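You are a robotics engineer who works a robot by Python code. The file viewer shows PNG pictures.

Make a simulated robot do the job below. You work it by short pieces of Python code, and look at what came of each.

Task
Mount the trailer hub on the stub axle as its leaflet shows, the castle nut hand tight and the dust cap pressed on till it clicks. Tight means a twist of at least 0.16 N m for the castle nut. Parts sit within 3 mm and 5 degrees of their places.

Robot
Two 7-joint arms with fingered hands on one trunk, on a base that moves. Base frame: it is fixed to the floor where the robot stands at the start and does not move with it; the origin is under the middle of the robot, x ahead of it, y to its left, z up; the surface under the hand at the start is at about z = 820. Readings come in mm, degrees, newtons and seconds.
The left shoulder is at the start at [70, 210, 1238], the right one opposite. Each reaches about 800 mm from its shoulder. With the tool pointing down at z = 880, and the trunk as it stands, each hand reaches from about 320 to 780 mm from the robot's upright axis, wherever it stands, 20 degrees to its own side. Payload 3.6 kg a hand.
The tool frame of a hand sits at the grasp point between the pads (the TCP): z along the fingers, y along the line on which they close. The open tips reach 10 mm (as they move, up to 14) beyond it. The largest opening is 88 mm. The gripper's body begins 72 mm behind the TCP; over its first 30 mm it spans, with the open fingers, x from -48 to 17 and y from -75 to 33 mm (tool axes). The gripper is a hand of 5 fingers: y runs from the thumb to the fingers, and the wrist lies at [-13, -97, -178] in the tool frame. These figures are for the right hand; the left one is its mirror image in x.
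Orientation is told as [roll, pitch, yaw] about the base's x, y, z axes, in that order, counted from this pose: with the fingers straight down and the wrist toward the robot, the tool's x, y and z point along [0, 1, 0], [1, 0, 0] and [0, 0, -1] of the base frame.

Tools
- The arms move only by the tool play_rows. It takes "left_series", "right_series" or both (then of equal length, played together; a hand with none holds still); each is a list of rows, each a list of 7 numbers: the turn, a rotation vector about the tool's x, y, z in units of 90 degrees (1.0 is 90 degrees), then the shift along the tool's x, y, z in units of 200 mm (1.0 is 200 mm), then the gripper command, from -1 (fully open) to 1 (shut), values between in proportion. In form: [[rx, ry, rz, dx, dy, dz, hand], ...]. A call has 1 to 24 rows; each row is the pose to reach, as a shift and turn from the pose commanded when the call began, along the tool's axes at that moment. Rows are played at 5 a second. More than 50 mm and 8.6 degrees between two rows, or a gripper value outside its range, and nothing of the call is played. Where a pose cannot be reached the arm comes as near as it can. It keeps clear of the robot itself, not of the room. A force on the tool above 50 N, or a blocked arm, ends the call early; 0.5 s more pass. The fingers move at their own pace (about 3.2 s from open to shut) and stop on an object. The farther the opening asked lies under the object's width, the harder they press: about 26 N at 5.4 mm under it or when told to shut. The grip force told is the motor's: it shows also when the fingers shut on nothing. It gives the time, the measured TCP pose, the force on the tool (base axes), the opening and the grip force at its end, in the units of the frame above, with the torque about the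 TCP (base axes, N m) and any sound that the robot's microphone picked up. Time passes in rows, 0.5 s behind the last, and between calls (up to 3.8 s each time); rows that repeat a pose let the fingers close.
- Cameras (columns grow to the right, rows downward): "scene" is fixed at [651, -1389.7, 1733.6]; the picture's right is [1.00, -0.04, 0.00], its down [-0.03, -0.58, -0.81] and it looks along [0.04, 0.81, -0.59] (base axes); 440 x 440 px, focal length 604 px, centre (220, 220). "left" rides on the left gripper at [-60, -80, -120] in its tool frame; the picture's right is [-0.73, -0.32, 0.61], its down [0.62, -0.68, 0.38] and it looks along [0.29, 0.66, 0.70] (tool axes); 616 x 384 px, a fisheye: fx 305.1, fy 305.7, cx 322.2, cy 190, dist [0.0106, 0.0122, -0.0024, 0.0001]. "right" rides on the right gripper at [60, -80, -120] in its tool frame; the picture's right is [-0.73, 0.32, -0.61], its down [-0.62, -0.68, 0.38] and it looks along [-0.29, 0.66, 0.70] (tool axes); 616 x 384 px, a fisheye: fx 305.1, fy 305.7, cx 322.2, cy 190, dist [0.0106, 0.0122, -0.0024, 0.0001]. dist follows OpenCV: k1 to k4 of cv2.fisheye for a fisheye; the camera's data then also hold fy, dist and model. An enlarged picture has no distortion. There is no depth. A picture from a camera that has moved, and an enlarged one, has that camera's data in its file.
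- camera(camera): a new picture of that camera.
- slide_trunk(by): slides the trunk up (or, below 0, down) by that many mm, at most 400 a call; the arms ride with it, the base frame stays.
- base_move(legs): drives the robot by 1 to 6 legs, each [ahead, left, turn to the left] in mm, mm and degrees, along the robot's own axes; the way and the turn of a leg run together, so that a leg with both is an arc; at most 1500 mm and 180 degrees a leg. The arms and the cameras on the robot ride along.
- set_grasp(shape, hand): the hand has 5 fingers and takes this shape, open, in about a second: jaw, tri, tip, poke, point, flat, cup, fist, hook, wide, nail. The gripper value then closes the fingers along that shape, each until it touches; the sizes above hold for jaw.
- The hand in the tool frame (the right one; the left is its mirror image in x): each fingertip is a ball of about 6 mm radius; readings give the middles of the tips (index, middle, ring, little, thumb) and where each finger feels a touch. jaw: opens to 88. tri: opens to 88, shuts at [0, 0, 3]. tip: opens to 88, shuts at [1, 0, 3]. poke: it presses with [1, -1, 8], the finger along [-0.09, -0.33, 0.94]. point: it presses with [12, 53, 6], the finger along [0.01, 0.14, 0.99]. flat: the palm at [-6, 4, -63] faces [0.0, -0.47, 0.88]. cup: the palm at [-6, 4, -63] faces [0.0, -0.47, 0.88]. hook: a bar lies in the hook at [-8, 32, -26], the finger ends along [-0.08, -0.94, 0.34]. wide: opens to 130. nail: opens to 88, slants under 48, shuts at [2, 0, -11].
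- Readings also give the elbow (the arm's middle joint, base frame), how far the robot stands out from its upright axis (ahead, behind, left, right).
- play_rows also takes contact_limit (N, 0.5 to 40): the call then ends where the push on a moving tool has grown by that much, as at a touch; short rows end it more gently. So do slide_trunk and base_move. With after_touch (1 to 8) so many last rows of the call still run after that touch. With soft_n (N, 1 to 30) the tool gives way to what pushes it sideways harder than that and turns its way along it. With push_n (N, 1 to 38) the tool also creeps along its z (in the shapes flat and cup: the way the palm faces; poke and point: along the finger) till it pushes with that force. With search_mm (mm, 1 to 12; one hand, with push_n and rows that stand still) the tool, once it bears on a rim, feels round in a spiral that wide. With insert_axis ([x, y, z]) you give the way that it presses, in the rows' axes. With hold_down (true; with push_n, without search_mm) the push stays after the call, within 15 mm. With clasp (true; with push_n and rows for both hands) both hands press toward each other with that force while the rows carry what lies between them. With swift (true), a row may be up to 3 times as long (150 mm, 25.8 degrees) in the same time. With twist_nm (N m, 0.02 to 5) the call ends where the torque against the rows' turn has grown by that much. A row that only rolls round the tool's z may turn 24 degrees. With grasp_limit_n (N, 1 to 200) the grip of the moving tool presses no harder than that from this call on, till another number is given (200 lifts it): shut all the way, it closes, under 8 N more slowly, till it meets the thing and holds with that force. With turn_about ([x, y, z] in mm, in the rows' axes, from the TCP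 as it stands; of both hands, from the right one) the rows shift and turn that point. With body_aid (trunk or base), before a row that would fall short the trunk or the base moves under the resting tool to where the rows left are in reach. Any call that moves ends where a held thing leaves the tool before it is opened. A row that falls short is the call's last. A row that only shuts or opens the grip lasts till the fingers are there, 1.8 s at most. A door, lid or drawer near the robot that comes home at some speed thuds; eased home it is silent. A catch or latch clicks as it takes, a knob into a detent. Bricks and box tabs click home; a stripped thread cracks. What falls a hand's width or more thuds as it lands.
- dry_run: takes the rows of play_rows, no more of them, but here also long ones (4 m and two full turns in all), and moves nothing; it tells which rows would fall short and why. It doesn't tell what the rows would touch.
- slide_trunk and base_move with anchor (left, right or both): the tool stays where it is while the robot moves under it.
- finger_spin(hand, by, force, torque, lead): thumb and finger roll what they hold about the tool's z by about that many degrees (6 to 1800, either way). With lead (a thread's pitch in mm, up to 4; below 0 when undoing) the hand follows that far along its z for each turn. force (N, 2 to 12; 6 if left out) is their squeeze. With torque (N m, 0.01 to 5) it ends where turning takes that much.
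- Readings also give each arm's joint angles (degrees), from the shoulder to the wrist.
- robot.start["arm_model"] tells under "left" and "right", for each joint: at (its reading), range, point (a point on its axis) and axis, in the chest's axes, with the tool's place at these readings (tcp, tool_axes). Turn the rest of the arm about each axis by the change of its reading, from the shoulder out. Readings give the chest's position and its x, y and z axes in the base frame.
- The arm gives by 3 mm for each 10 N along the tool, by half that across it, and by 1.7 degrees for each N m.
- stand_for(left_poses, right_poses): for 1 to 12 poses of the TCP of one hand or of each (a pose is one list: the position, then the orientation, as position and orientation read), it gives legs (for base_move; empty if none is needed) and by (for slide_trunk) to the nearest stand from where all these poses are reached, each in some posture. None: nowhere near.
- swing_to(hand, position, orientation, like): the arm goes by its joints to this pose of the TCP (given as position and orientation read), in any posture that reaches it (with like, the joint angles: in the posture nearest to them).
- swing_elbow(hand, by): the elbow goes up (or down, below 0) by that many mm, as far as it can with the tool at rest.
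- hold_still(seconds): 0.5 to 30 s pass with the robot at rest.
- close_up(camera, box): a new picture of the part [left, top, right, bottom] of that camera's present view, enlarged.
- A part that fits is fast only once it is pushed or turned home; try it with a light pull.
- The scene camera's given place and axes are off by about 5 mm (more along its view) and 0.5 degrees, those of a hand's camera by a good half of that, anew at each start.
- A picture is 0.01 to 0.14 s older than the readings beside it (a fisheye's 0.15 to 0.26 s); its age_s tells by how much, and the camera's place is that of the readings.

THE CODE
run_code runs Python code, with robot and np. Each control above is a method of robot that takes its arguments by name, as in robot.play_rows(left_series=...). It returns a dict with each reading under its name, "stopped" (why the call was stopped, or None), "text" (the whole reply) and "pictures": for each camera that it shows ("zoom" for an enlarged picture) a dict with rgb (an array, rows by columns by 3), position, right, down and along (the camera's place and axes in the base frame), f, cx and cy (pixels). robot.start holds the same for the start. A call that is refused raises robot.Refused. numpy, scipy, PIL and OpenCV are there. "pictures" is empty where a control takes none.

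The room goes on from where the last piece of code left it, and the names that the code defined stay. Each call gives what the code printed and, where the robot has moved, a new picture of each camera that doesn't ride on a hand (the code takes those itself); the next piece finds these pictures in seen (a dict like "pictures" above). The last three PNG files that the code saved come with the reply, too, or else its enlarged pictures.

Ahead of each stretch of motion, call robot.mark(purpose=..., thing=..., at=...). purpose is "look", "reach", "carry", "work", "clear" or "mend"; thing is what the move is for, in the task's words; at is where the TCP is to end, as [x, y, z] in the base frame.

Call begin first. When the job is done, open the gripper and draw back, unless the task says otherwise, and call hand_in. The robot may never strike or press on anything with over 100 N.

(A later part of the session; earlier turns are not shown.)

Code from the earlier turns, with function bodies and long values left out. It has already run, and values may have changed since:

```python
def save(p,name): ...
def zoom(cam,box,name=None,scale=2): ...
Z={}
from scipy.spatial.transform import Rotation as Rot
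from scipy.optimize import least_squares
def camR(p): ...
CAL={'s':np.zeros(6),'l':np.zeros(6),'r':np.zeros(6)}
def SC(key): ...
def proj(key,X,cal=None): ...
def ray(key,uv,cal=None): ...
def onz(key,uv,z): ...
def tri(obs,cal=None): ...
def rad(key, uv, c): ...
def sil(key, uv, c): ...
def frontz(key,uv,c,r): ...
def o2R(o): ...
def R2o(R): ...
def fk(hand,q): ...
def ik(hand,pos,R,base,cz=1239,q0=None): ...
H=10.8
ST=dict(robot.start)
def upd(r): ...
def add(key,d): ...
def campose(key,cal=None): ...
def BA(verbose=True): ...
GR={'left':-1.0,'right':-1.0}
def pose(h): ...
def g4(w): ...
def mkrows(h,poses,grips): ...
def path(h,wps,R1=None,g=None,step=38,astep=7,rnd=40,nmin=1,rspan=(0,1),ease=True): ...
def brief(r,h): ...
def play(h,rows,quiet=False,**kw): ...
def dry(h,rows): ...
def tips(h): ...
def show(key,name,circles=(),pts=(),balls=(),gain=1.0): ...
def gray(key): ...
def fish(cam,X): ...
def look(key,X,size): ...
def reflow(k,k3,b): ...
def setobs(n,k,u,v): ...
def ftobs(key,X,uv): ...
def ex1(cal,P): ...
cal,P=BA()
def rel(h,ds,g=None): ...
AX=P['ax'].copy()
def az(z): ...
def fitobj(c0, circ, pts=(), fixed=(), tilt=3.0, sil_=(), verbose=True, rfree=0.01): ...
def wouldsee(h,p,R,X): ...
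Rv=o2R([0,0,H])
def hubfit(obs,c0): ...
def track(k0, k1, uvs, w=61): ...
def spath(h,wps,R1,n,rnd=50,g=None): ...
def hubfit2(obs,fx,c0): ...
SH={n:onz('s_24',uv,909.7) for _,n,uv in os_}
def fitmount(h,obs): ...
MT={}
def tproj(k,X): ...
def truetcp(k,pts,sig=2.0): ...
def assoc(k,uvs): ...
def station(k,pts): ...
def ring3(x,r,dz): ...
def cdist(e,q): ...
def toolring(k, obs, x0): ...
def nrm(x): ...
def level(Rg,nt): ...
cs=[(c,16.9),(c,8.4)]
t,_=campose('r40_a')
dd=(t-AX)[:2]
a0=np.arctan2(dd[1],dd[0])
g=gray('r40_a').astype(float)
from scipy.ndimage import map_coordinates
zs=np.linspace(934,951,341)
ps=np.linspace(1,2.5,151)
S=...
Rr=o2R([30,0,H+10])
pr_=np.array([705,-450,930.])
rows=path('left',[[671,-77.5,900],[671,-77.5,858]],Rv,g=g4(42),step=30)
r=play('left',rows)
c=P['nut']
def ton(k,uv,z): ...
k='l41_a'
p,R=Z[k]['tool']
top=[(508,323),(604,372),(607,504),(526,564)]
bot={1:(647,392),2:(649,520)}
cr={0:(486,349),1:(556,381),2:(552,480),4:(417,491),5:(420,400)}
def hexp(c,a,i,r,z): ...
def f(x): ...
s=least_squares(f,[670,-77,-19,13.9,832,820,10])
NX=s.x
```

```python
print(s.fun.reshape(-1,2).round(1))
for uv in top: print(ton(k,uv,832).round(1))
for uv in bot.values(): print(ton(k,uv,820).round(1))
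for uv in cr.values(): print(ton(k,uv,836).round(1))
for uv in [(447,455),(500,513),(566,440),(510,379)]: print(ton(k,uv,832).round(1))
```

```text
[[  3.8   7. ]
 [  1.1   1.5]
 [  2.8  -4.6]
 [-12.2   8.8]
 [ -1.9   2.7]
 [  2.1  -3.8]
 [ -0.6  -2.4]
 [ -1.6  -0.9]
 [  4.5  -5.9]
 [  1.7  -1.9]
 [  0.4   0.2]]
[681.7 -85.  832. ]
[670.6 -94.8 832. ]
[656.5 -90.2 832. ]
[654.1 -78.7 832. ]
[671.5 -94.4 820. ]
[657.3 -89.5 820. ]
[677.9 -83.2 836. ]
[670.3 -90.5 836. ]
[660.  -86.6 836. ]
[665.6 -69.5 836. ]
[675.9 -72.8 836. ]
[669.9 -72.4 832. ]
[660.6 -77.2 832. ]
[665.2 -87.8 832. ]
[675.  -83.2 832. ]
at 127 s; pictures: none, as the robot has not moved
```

```python
look('l42_a',P['nut']+[0,0,10],170); show('l42_a','a.png',gain=1.4)
q=track('l41_a','l42_a',top[:3]+list(bot.values())+list(cr.values()),w=41)
k='l42_a'; p,R=Z[k]['tool']; top=list(q[:3]); bot={1:q[3],2:q[4]}; cr=dict(zip(cr,q[5:]))
s=least_squares(f,[670,-77,-19,13.9,832,820,10]); print(s.x.round(2),np.abs(s.fun).max()); NX=s.x
print(Z['l41_a']['position'],Z['l42_a']['position'],Z['l42_a']['age_s'])
Z['l42_b']=zoom('left',[440,60,616,300]); show('l42_b','b.png',gain=1.4); print({n:proj('l42_b',X)[0].round().tolist() for n,X in {**SH,**{n:P[n] for n in ('B1','B2')}}.items()})
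```

```text
flow [[-0.0, -0.0], [-0.0, -0.0], [0.0, -0.0], [-0.30000001192092896, 0.20000000298023224], [-0.10000000149011612, -0.20000000298023224], [-0.0, -0.0], [0.0, 0.0], [0.0, -0.0], [0.0, -0.0], [-0.0, 0.0]]
[667.9  -79.95 -18.11  14.95 831.3  821.1   10.6 ] 2.9222723999951086
[ 604.2 -149.7  979.6] [ 604.2 -149.7  979.6] 0.219
{'S1': [298.0, 111.0], 'S2': [1214.0, -658.0], 'S3': [352.0, -475.0], 'S4': [-67.0, -34.0], 'B1': [325.0, 598.0], 'B2': [-41.0, 268.0]}
at 127 s; pictures: a.png, b.png
```

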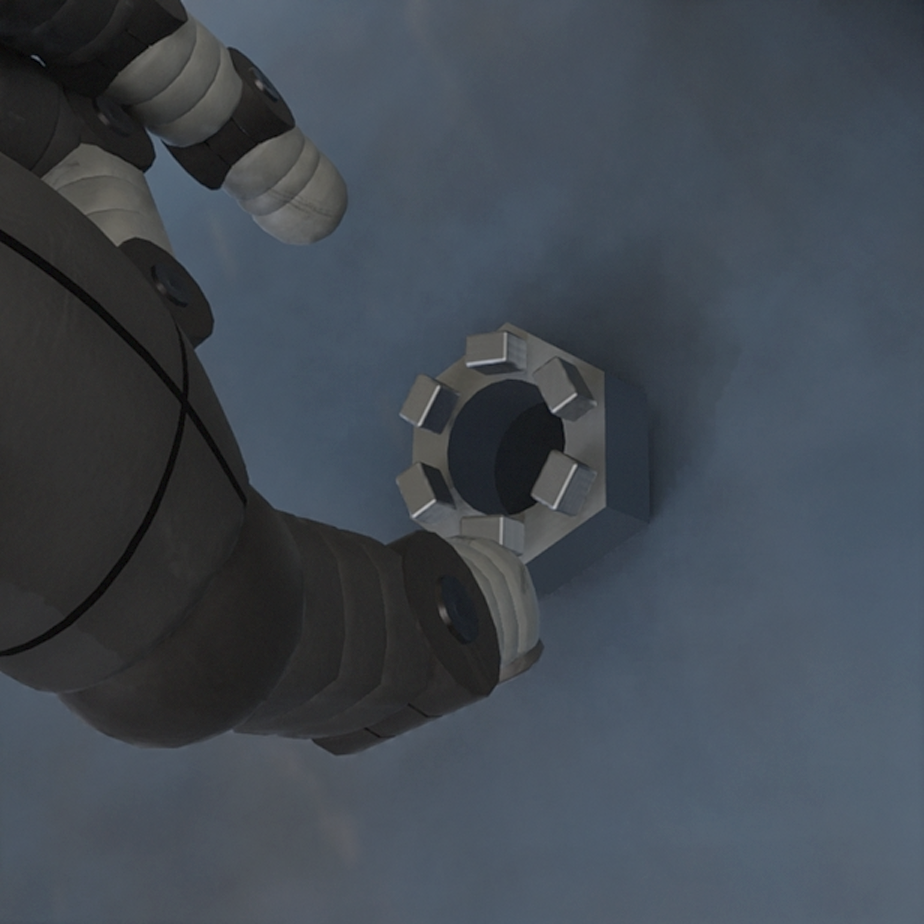

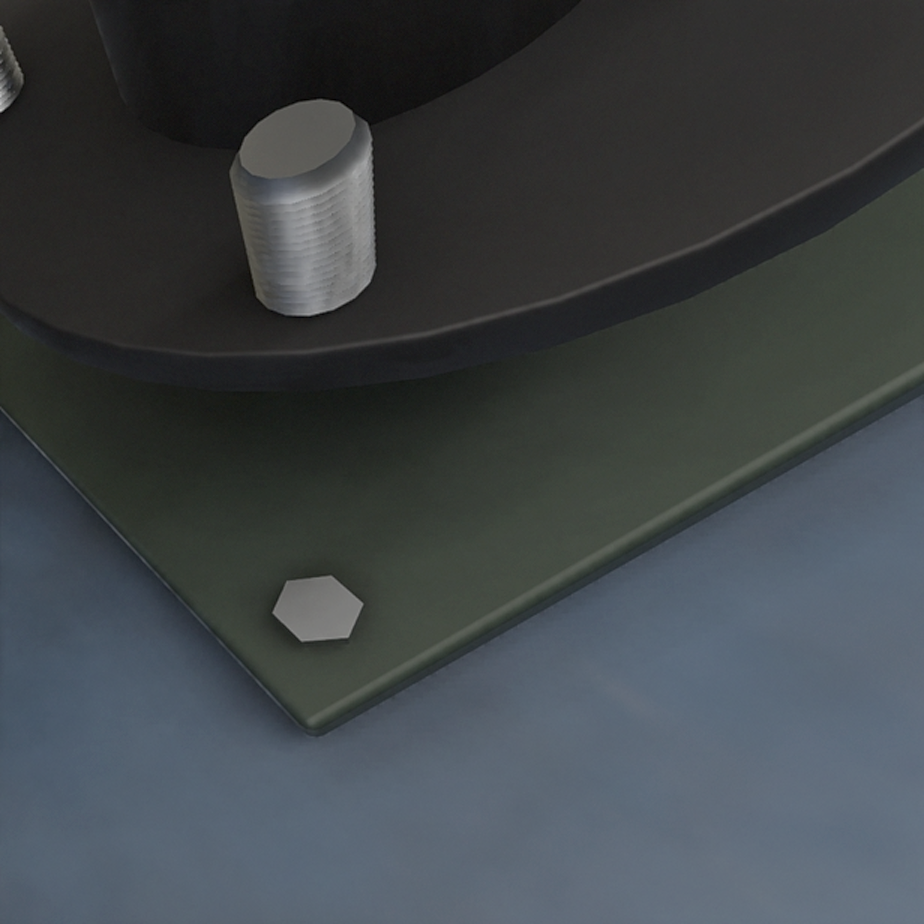

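```python
def truetcp2(obs,sig=4.0):
    p,R=Z[obs[0][0]]['tool']
    def f(x):
        Rr=Rot.from_rotvec(np.radians(x[3:])).as_matrix()@R
        return np.concatenate([x/np.array([sig,sig,sig,.2,.2,.2])]+[(tproj(k,Rr.T@(X-p-x[:3]))[0]-uv)/1.5 for k,X,uv in obs])
    s=least_squares(f,np.zeros(6)); print('true-read',s.x.round(2),'res',s.fun[6:].round(1)); return p+s.x[:3]
nc=tproj('l42_a',R.T@(np.array([NX[0],NX[1],836.1])-p))[0]
tt=truetcp2([('l42_a',P['nut'],nc),('l42_b',SH['S1'],(298,139)),('l42_b',P['B1'],(318,608))]); print(tt)
for uv,i in (((493,437),0),((250,468),4)):
    X=tt+R@np.array(ST['left_fingertips'][i]); print(proj('s_41',X)[0]-uv)
```

```text
true-read [ 0.69  0.51  3.7  -0.25  0.08  0.02] res [-0.5 -0.3 -0.7  0.4  1.9 -0.3]
[671.9933326  -78.09199072 861.69787009]
[  3.12863614 -12.84011778]
[  4.07013185 -14.21583983]
at 127 s; pictures: none, as the robot has not moved
```

```python
p,R=pose('left'); d=np.array([0.1,0.7,-28.6]); Rn=Rot.from_euler('z',1.2,degrees=True).as_matrix()@R
rows=mkrows('left',[(p+d*t,Rn) for t in (.15,.45,.75,.93,.99,1)],[GR['left']]*6)
r=play('left',rows,quiet=True,contact_limit=4); print(r['left_position'],r['left_wrist_force'],r['stopped'])
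look('l43_a',P['nut'],170); show('l43_a','a.png',gain=1.4)
look('s_43',P['nut']+[0,0,20],74); show('s_43','b.png',balls=[(t,6) for t in tips('left')[[0,4]]],gain=1.4)
```

```text
[671.0, -75.9, 830.6] [0.1, -0.3, 0.4] None
at 129 s; pictures: scene, a.png, b.png
```

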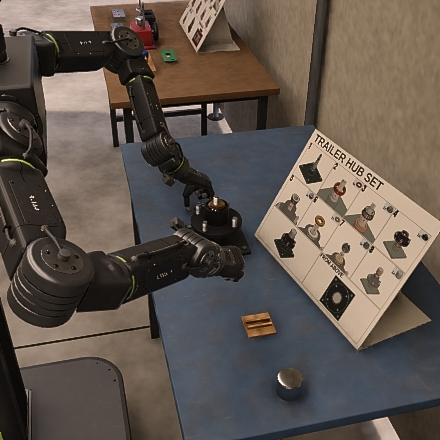

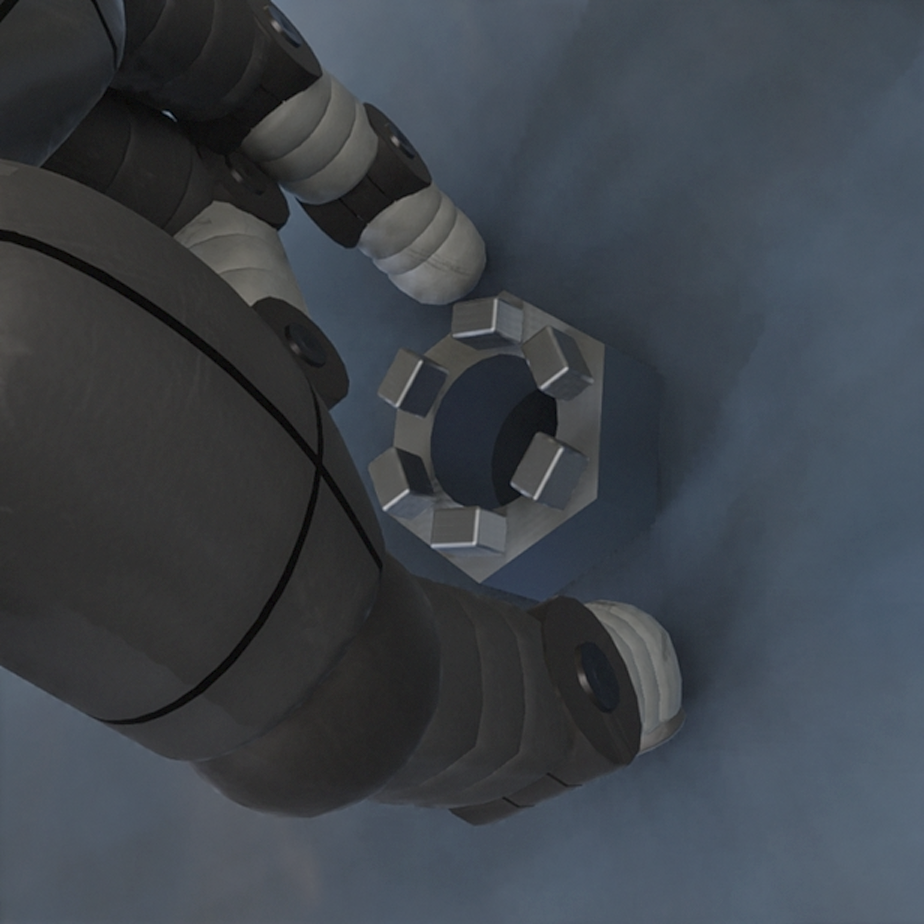

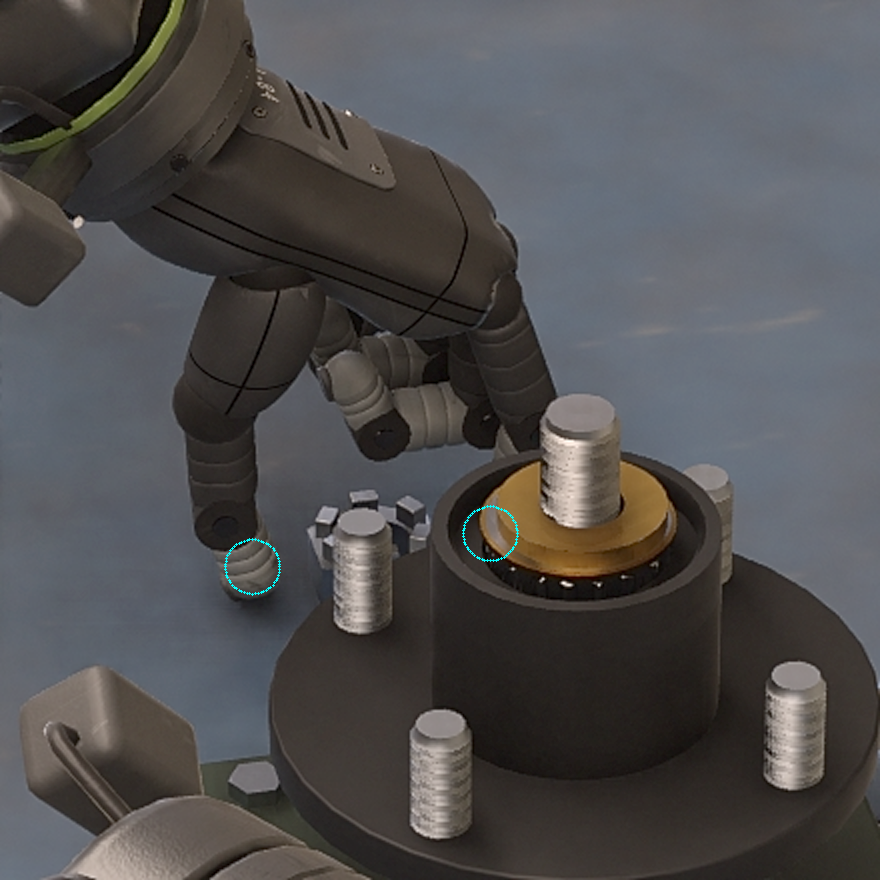

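```python
def nutfit(k,top,bot,cr,tilt=0.01,x0=None,verbose=True):
    # nut pose in the tool frame: centre of the hex's top face, turn, tilt
    def pt(x,i,r,h):
        a=np.radians(x[3]+60*i); v=np.array([-r*np.sin(a),r*np.cos(a),-h]); return x[:3]+Rot.from_rotvec(np.radians([x[4],x[5],0])).apply(v)
    def f(x):
        r=[x[4:6]/tilt]
        for i,uv in top.items(): r.append(tproj(k,pt(x,i,15.1,0))[0]-uv)
        for i,uv in bot.items(): r.append(tproj(k,pt(x,i,15.1,-10.8))[0]-uv)
        for i,uv in cr.items(): r.append(tproj(k,pt(x,i,10.75,4.9))[0]-uv)
        return np.concatenate(r)
    s=least_squares(f,[0,0,-1,30,0,0] if x0 is None else x0)
    if verbose: print(s.x.round(2),np.abs(s.fun).max().round(1))
    return s.x
x=nutfit('l43_a',{0:(503,290),1:(604,345),2:(597,498),3:(480,583)},{1:(661,375),2:(658,519)},{0:(474,316),1:(546,355),2:(535,466),3:(454,527),4:(387,478),5:(400,377)})
p,R=pose('left'); d=R@np.array([np.clip(x[0],-1.5,1.5),np.clip(x[1]+1,-1.5,1.5),0])*0.8; print(d)
r=play('left',rel('left',[d]*5,g=g4(12)),grasp_limit_n=10)
look('l44_a',P['nut'],170); show('l44_a','a.png',gain=1.4)
```

```text
[-1.19 -1.94 -2.69 30.51 -0.   -0.  ] 2.1
[-0.53367088 -1.08584947 -0.00165782]
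clock: 130.5
left_position: [670.7, -77.3, 829.8]
left_orientation: [0.1, -0.1, 12.1]
left_wrist_force: [0.4, 0.4, 0.3]
left_mean force: [-0.06, -0.01, 1.2]
left_wrist_torque: [-0.04, 0.01, 0.01]
left_opening: 24.0
left_gripper_force: 10.6
left_shape: tip
left_fingertips: [[-0.8, 16.8, 2.9], [6.8, -2.9, -47.3], [21.7, -6.2, -52.2], [30.1, -6.3, -57.7], [-0.2, -17.5, 2.5]]
left_touch: [[-0.6, 14.7, 3.2], -, -, -, [-0.4, -13.7, 1.8]]
left_joint angles: [79.4, 37.7, -123.1, 111.1, 21.3, -61.6, 107.2]
left_elbow: [474.1, 133.2, 1175.8]
left joints allow a turn about the tool's z of: [360.0, -100.0]
chest position: [234.0, -299.6, 1239.5]
at 130 s; pictures: scene, a.png
```

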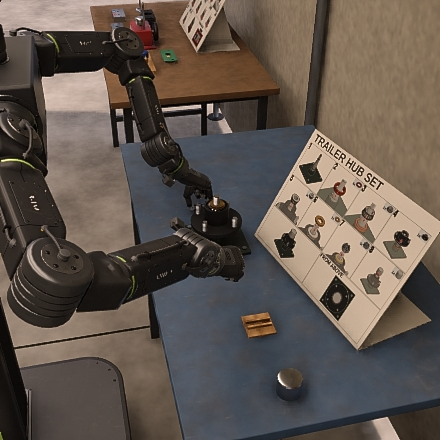

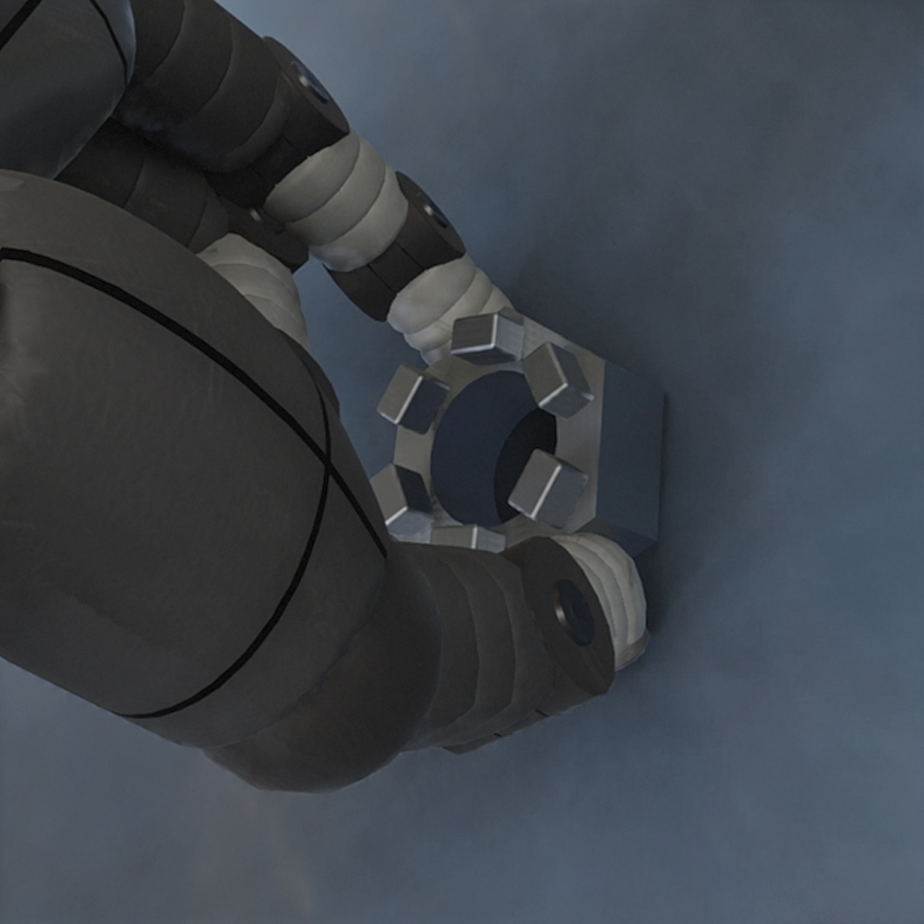

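```python
robot.mark(purpose='carry',thing='castle nut',at=[710,-213,962])
def settle(rows):
    a,b=np.array(rows[-2]),np.array(rows[-1]); return rows[:-1]+[(a+(b-a)*t).tolist() for t in (.7,.95,1)]
p,R=pose('left'); d=AX-P['nut']; tg=p+[d[0],d[1],138]
rows=settle(path('left',[p+[0,0,150],tg+[0,0,22],tg],R,rnd=50,step=30))
r=play('left',rows)
c=az(974); cs=[(c,10.75),(c-[0,0,4.9],8.1),(AX,6.7)]
look('l45_a',az(955),200); show('l45_a','a.png',gain=1.4)
look('s_45',az(955),74); show('s_45','b.png',gain=1.4)
look('r45_a',az(950),100); show('r45_a','c.png',gain=1.4)
```

```text
clock: 133.7
left_position: [710.2, -215.2, 967.3]
left_orientation: [0.1, 0.0, 12.1]
left_wrist_force: [-0.7, -0.2, -0.6]
left_wrist_torque: [-0.02, 0.05, 0.0]
left_opening: 24.0
left_gripper_force: 9.9
left_shape: tip
left_fingertips: [[-0.8, 16.8, 2.9], [7.1, -2.3, -49.7], [20.8, -4.8, -54.9], [31.8, -3.3, -59.1], [-0.2, -17.5, 2.5]]
left_touch: [[-0.5, 12.6, 2.5], -, -, -, [-0.2, -13.6, 2.2]]
left_joint angles: [101.6, 13.9, -119.6, 110.5, 51.9, -69.8, 111.3]
left_elbow: [544.3, 22.1, 1285.2]
left joints allow a turn about the tool's z of: [60.0, -90.0]
chest position: [234.7, -301.2, 1238.7]
at 134 s; pictures: scene, a.png, b.png, c.png
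```

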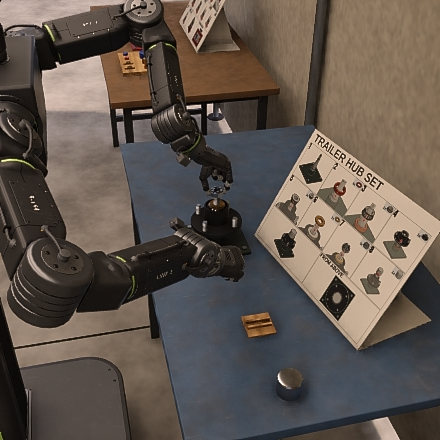

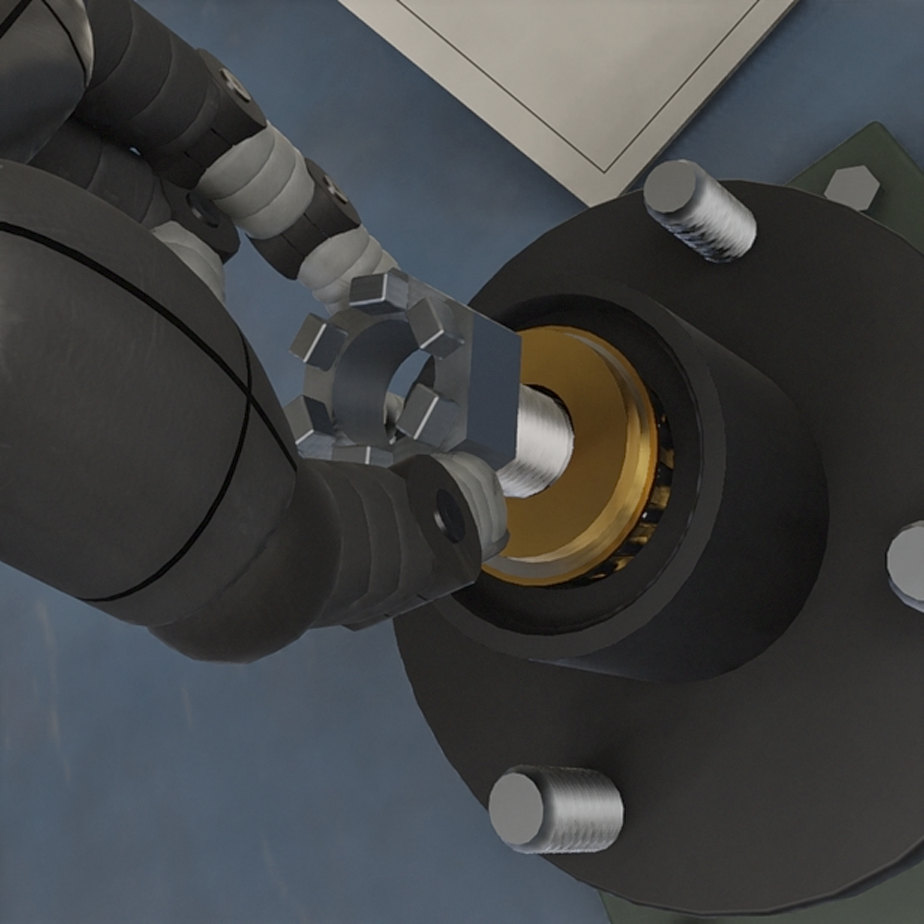

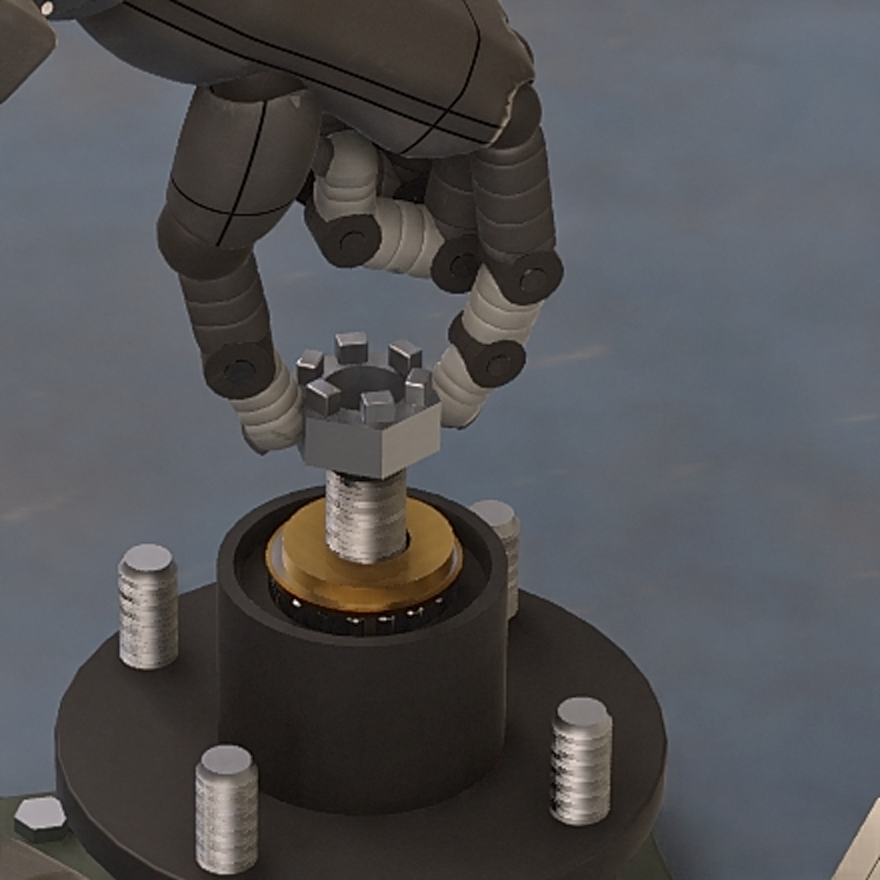

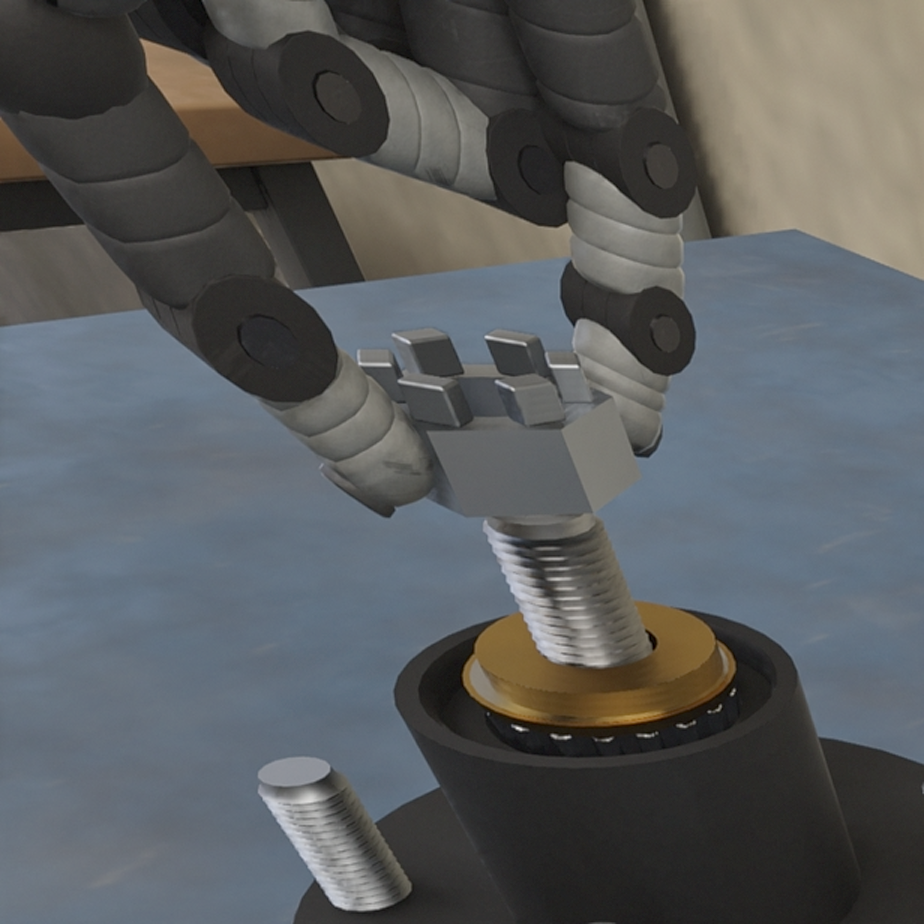

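```python
def nutworld(obs,pts=(),fixed=(),sils=(),x0=None,fixdim=False):
    sts=sorted({'#'+k.split('_')[0] for k in obs if k[0]!='s'}); a=np.linspace(0,2*np.pi,721); C=np.c_[np.cos(a),np.sin(a),0*a]
    def pt(x,i,r,h):
        a=np.radians(x[3]-60*i); return x[:3]+Rot.from_rotvec(np.radians([x[4],x[5],0])).apply([r*np.cos(a),r*np.sin(a),h])
    def f(x):
        cal=dict(CAL); cal.update({s:x[10+6*i:16+6*i] for i,s in enumerate(sts)}); rc,hh,rk,hk=x[6:10]
        r=[(x[6:10]-ND)/(0.02 if fixdim else 0.4)]+[cal[s]/np.array([2,2,2,.25,.25,.25]) for s in sts]
        for k,(top,bot,cr) in obs.items():
            for D,rr,h in ((top,rc,hh),(bot,rc,0),(cr,rk,hk)):
                for i,uv in D.items(): r.append((proj(k,pt(x,i,rr,h),cal)[0]-uv)/1.5)
        for k,X,uv in pts: r.append((proj(k,X,cal)[0]-uv)/3)
        for k,rr,z,q in fixed: r.append(cdist(proj(k,az(z)+rr*C,cal),q)/1.5)
        for k,uv in sils:
            t,d=ray(k,uv,cal); e=(AX-t)[:2]; r.append([(abs(e[0]*d[1]-e[1]*d[0])/np.linalg.norm(d[:2])-7.9)/0.15])
        return np.concatenate(r)
    s=least_squares(f,np.r_[az(958) if x0 is None else x0[:3],-18 if x0 is None else x0[3],0,0,ND,np.zeros(6*len(sts))]); x=s.x
    sd=np.sqrt(np.diag(np.linalg.inv(s.jac.T@s.jac))); CAL.update({st:x[10+6*i:16+6*i] for i,st in enumerate(sts)})
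    print('bottom centre - tip',(x[:3]-AX).round(2),'z',x[2].round(2),'turn',x[3].round(1),'tilt',x[4:6].round(1),'dims',x[6:10].round(2),'sd',sd[:6].round(2),'max',np.abs(s.fun).max().round(1)); return x
ND=np.array([15.1,10.8,10.75,15.7])
obs={'s_45':({0:(439,403),1:(381,430),2:(306,419)},{0:(440,450),1:(382,478),2:(306,465)},{0:(419,377),1:(377,398),2:(323,389),3:(311,358),4:(351,339),5:(404,349)}),
'r45_a':({0:(613,397),1:(562,429),2:(425,431)},{0:(640,473),1:(593,513),2:(464,516)},{0:(561,357),1:(522,381),2:(428,381),3:(377,355),4:(418,335),5:(511,336)}),
'l45_a':({0:(395,267),1:(475,315),2:(467,438)},{1:(521,337),2:(515,457)},{0:(368,289),1:(426,323),2:(416,411),4:(297,418),5:(308,338)})}
pts=assoc('l45_a',[(516,809),(669,186),(853,186)])+assoc('r45_a',[(295,771)])
x=nutworld(obs,pts,fixed=[('l45_a',19.1,928.5,[(560,324),(615,352),(650,400),(658,450),(645,505),(605,562),(540,586),(495,576)]),('r45_a',19.1,928.5,[(463,677),(490,708),(590,724),(690,706),(736,667)])],sils=[('r45_a',(491,550)),('r45_a',(611,548)),('r45_a',(528,632)),('r45_a',(643,625)),('l45_a',(530,387)),('l45_a',(512,497))])
```

```text
l45_a S1 [-10.   1.]; l45_a S3 [-7. -0.]; l45_a B3 [-4.  0.]; 
r45_a S1 [-19.  -6.]; 
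bottom centre - tip [-0.61 -1.41  4.58] z 958.47 turn -19.3 tilt [-0.   0.2] dims [15.38 10.77 10.77 15.6 ] sd [0.1  0.23 0.19 0.29 0.39 0.29] max 2.0
at 134 s; pictures: none, as the robot has not moved
```

```python
ND=x[6:10].copy()
r=play('left',rel('left',[[.5,1.1,-1.5],[.6,1.4,-3],[.6,1.4,-3.6],[.6,1.4,-3.7]]),quiet=True); print(r['left_position'],r['left_wrist_force'])
look('l46_a',az(955),200); show('l46_a','a.png',gain=1.4)
look('s_46',az(955),74); show('s_46','b.png',gain=1.4)
look('r46_a',az(950),100); show('r46_a','c.png',gain=1.4)
def carry_obs(obs,m,w=31):
    out={}
    for k,Ds in obs.items():
        uv=[v for D in Ds for v in D.values()]; q=iter(track(k,m[k],uv,w=w)); out[m[k]]=tuple({i:next(q) for i in D} for D in Ds)
    return out
m={'s_45':'s_46','r45_a':'r46_a','l45_a':'l46_a'}
obs46=carry_obs(obs,m)
pts46=[(m[k],X,track(k,m[k],[uv],w=41)[0]) for k,X,uv in pts]
x45=nutworld(obs,pts,fixdim=True); x46=nutworld(obs46,pts46,fixdim=True)
```

```text
[710.0, -213.9, 965.8] [-0.7, -0.5, 0.5]
flow [[3.200000047683716, 4.699999809265137], [3.799999952316284, 4.0], [2.9000000953674316, 4.300000190734863], [3.200000047683716, 4.199999809265137], [3.299999952316284, 4.400000095367432], [3.0999999046325684, 4.300000190734863], [3.0, 4.599999904632568], [3.5999999046325684, 4.599999904632568], [3.299999952316284, 4.900000095367432], [3.4000000953674316, 4.400000095367432], [2.0999999046325684, 4.5], [2.5999999046325684, 4.599999904632568]]
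flow [[4.099999904632568, 15.600000381469727], [4.800000190734863, 15.600000381469727], [7.400000095367432, 16.600000381469727], [2.700000047683716, 14.100000381469727], [-1.899999976158142, 0.699999988079071], [7.599999904632568, 14.699999809265137], [4.900000095367432, 16.600000381469727], [5.300000190734863, 16.700000762939453], [6.900000095367432, 17.200000762939453], [7.599999904632568, 17.5], [6.800000190734863, 17.0], [4.800000190734863, 16.600000381469727]]
flow [[-0.0, -0.10000000149011612], [-1.899999976158142, -1.2000000476837158], [0.4000000059604645, -0.10000000149011612], [-9.0, -4.900000095367432], [0.20000000298023224, -0.800000011920929], [-0.20000000298023224, 0.10000000149011612], [-0.20000000298023224, 0.10000000149011612], [12.199999809265137, -22.399999618530273], [-0.0, -0.0], [0.20000000298023224, -0.4000000059604645]]
flow [[-11.5, 23.100000381469727]]
flow [[3.799999952316284, -8.699999809265137]]
flow [[6.199999809265137, -7.599999904632568]]
flow [[-2.0999999046325684, -1.399999976158142]]
bottom centre - tip [-0.73 -1.    4.35] z 958.24 turn -19.3 tilt [-0.   0.3] dims [15.39 10.77 10.77 15.6 ] sd [0.11 0.54 0.37 0.29 0.34 0.29] max 1.4
bottom centre - tip [-0.14  0.88  2.07] z 955.96 turn -18.1 tilt [0.4 0.7] dims [15.38 10.76 10.76 15.59] sd [0.11 0.52 0.36 0.29 0.35 0.3 ] max 11.5
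at 135 s; pictures: scene, a.png, b.png, c.png
```

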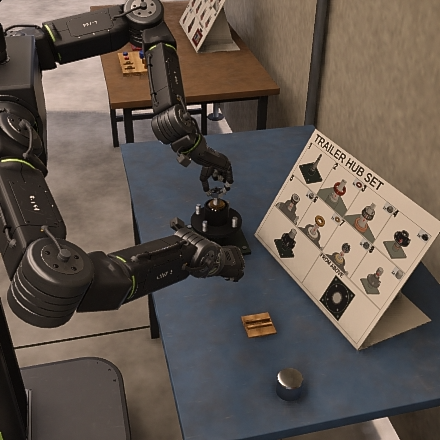

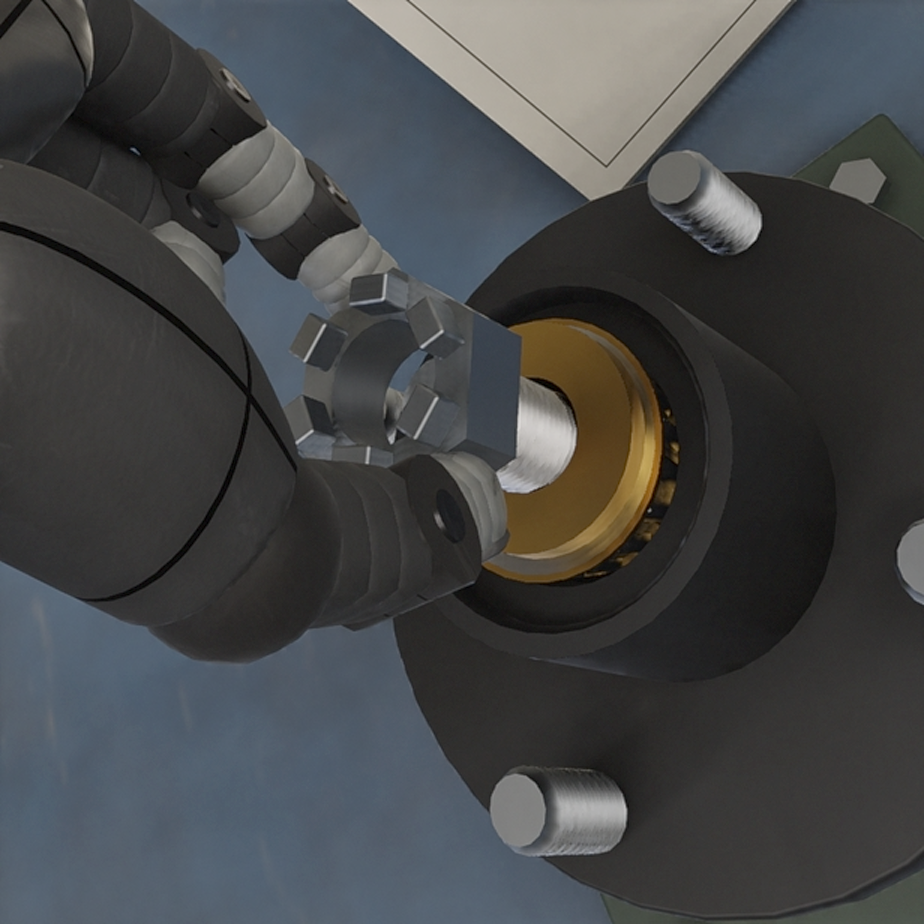

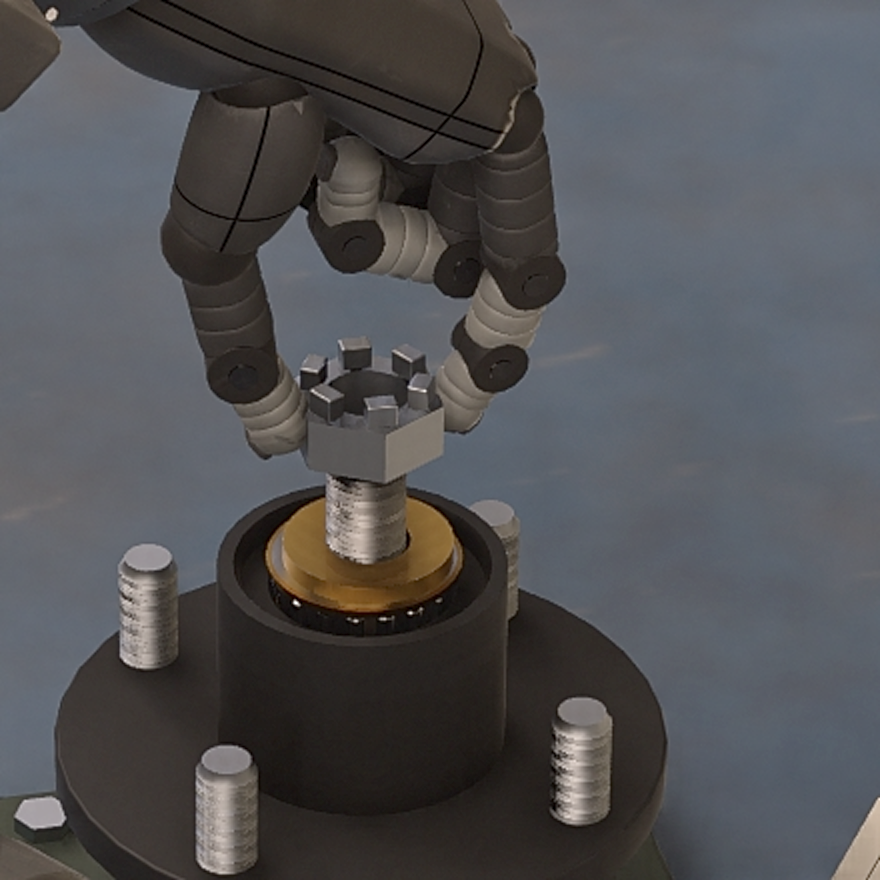

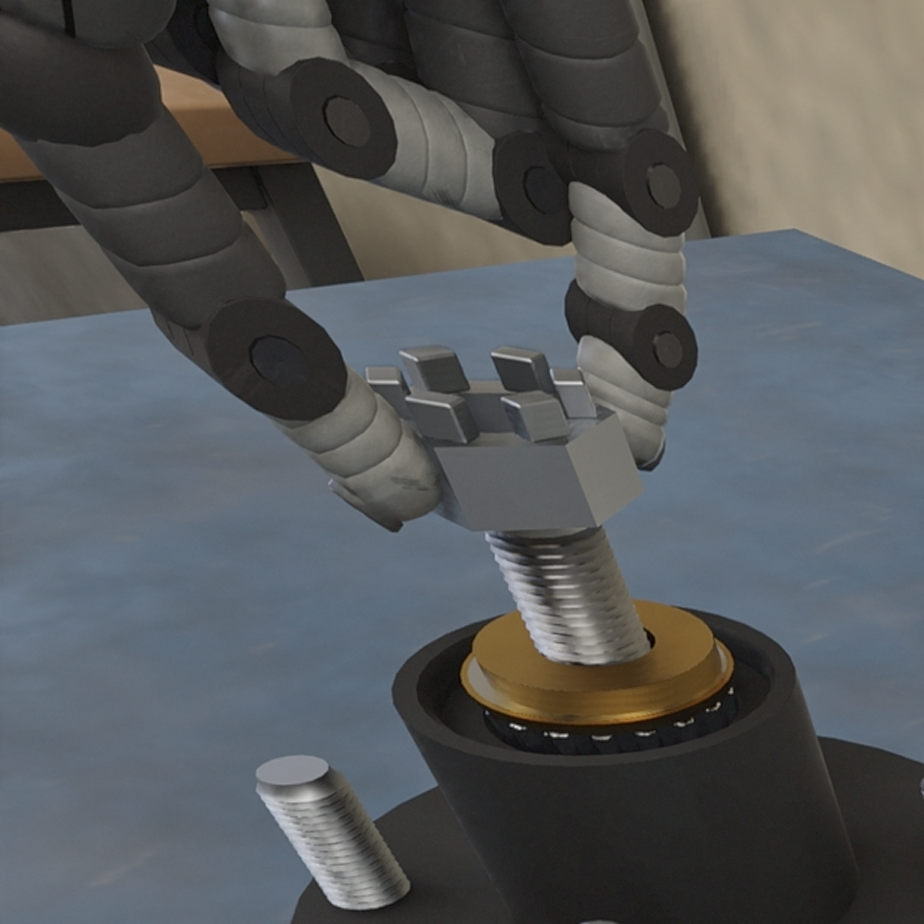

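```python
obs46['l46_a']=obs['l45_a']; obs46['r46_a'][1][1]=(597,527)
pts46[0]=('l46_a',SH['S1'],(518,811))
x=nutworld(obs46,pts46,fixed=[('l46_a',19.1,928.5,[(560,318),(618,346),(654,396),(662,447),(649,502),(608,560),(542,584),(495,573)]),('r46_a',19.1,928.5,[(461,675.5),(488,706.5),(588,722.5),(688,704.5),(734,665.5)])],sils=[('r46_a',(489,548.5)),('r46_a',(609,546.5)),('r46_a',(526,630.5)),('r46_a',(641,623.5)),('l46_a',(530,380)),('l46_a',(512,491))],fixdim=True)
```

```text
bottom centre - tip [0.06 0.62 2.05] z 955.95 turn -19.2 tilt [0.  0.2] dims [15.39 10.77 10.77 15.6 ] sd [0.1  0.21 0.17 0.29 0.34 0.29] max 2.4
at 135 s; pictures: none, as the robot has not moved
```

```python
r=play('left',rel('left',[[0,-.5,-.8],[0,-.55,-1.8],[0,-.55,-2.8],[0,-.55,-3.5],[0,-.55,-3.6],[0,-.55,-3.6]]))
look('l47_a',az(955),200); show('l47_a','a.png',gain=1.4)
look('s_47',az(955),74); show('s_47','b.png',gain=1.4)
look('r47_a',az(950),100); show('r47_a','c.png',gain=1.4)
```

```text
clock: 135.8
left_position: [709.6, -213.7, 960.5]
left_orientation: [0.1, 0.0, 12.1]
left_wrist_force: [0.0, -0.5, 0.2]
left_wrist_torque: [0.03, 0.02, 0.01]
left_opening: 24.0
left_gripper_force: 10.0
left_shape: tip
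left_fingertips: [[-0.8, 16.8, 2.9], [7.1, -2.3, -49.7], [20.8, -4.8, -54.9], [31.8, -3.3, -59.1], [-0.2, -17.5, 2.5]]
left_touch: [[-0.2, 13.3, 3.1], -, -, -, [0.8, -14.2, 1.8]]
left_joint angles: [100.8, 14.1, -120.0, 110.3, 50.9, -69.6, 111.6]
left_elbow: [544.9, 25.9, 1280.9]
left joints allow a turn about the tool's z of: [60.0, -90.0]
chest position: [234.7, -301.0, 1238.7]
at 136 s; pictures: scene, a.png, b.png, c.png
```

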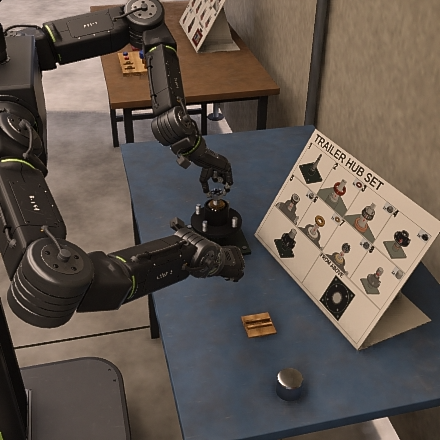

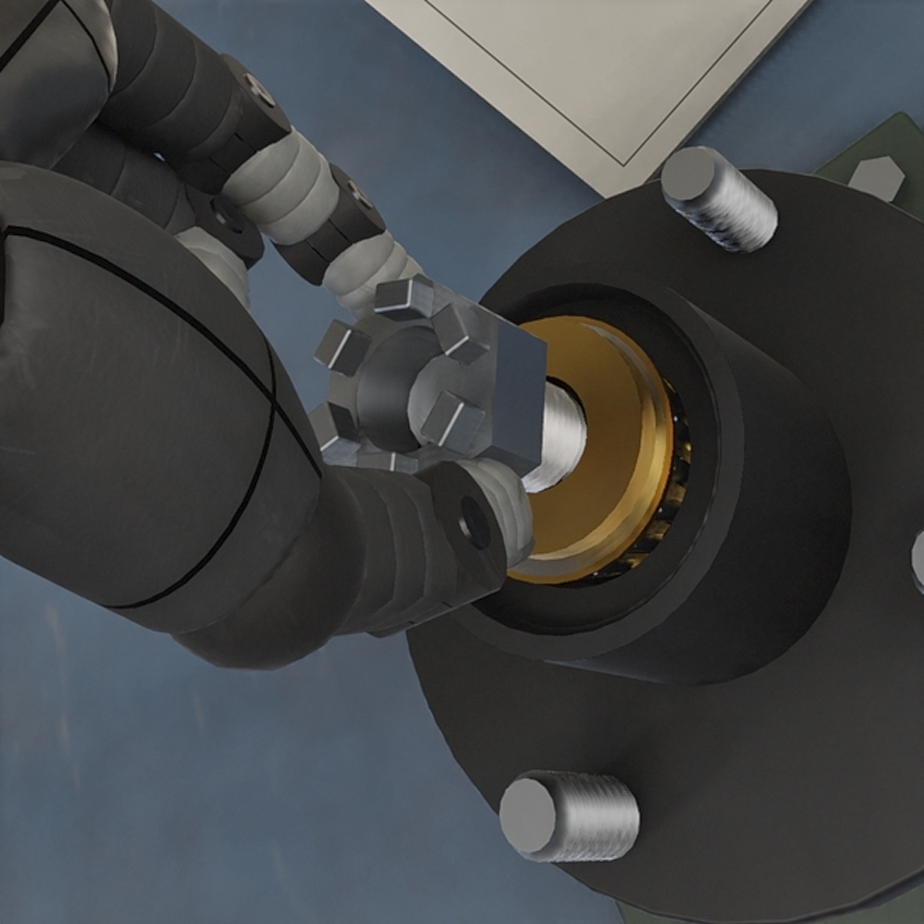

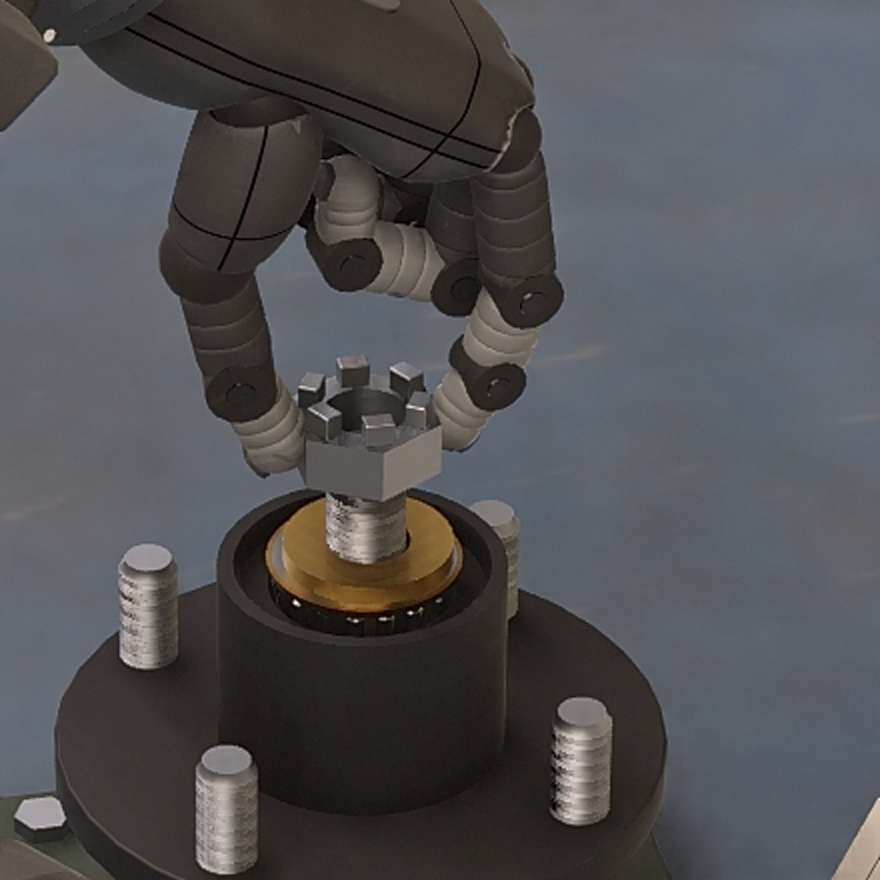

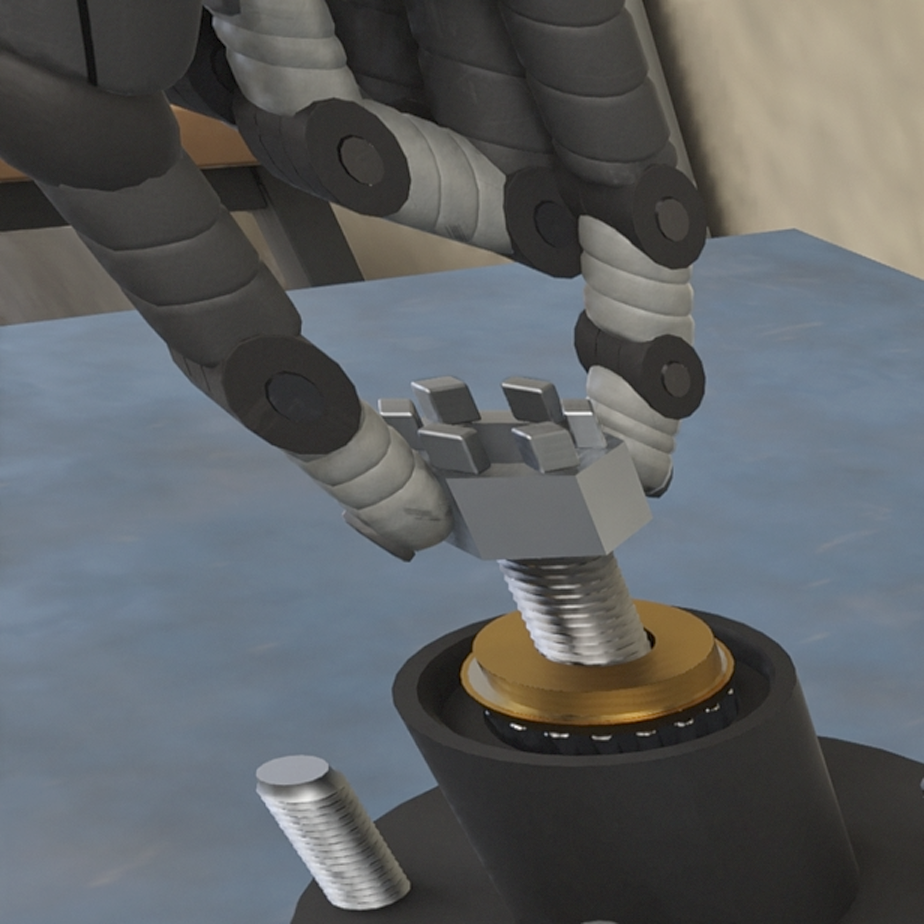

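```python
r=play('left',rel('left',[[.2,0,-z] for z in (.7,1.4,2.1,2.8,3.4,3.5,3.5)]),contact_limit=2.5)
look('l48_a',az(955),200); show('l48_a','a.png',gain=1.4)
look('s_48',az(955),74); show('s_48','b.png',gain=1.4)
look('r48_a',az(950),100); show('r48_a','c.png',gain=1.4)
```

```text
clock: 137.4
left_position: [709.1, -213.3, 958.0]
left_orientation: [0.1, 0.0, 12.1]
left_wrist_force: [0.5, -0.2, -0.6]
left_wrist_torque: [0.01, 0.02, 0.0]
left_opening: 24.0
left_gripper_force: 10.2
left_shape: tip
left_fingertips: [[-0.8, 16.8, 2.9], [7.1, -2.3, -49.7], [20.8, -4.8, -54.9], [31.8, -3.3, -59.1], [-0.2, -17.5, 2.5]]
left_touch: [[-0.1, 13.2, 3.4], -, -, -, [0.3, -14.4, 2.0]]
left_joint angles: [100.3, 13.9, -120.2, 110.1, 50.4, -69.6, 111.8]
left_elbow: [548.5, 24.6, 1279.5]
left joints allow a turn about the tool's z of: [60.0, -90.0]
chest position: [234.7, -301.1, 1238.7]
at 137 s; pictures: scene, a.png, b.png, c.png
```

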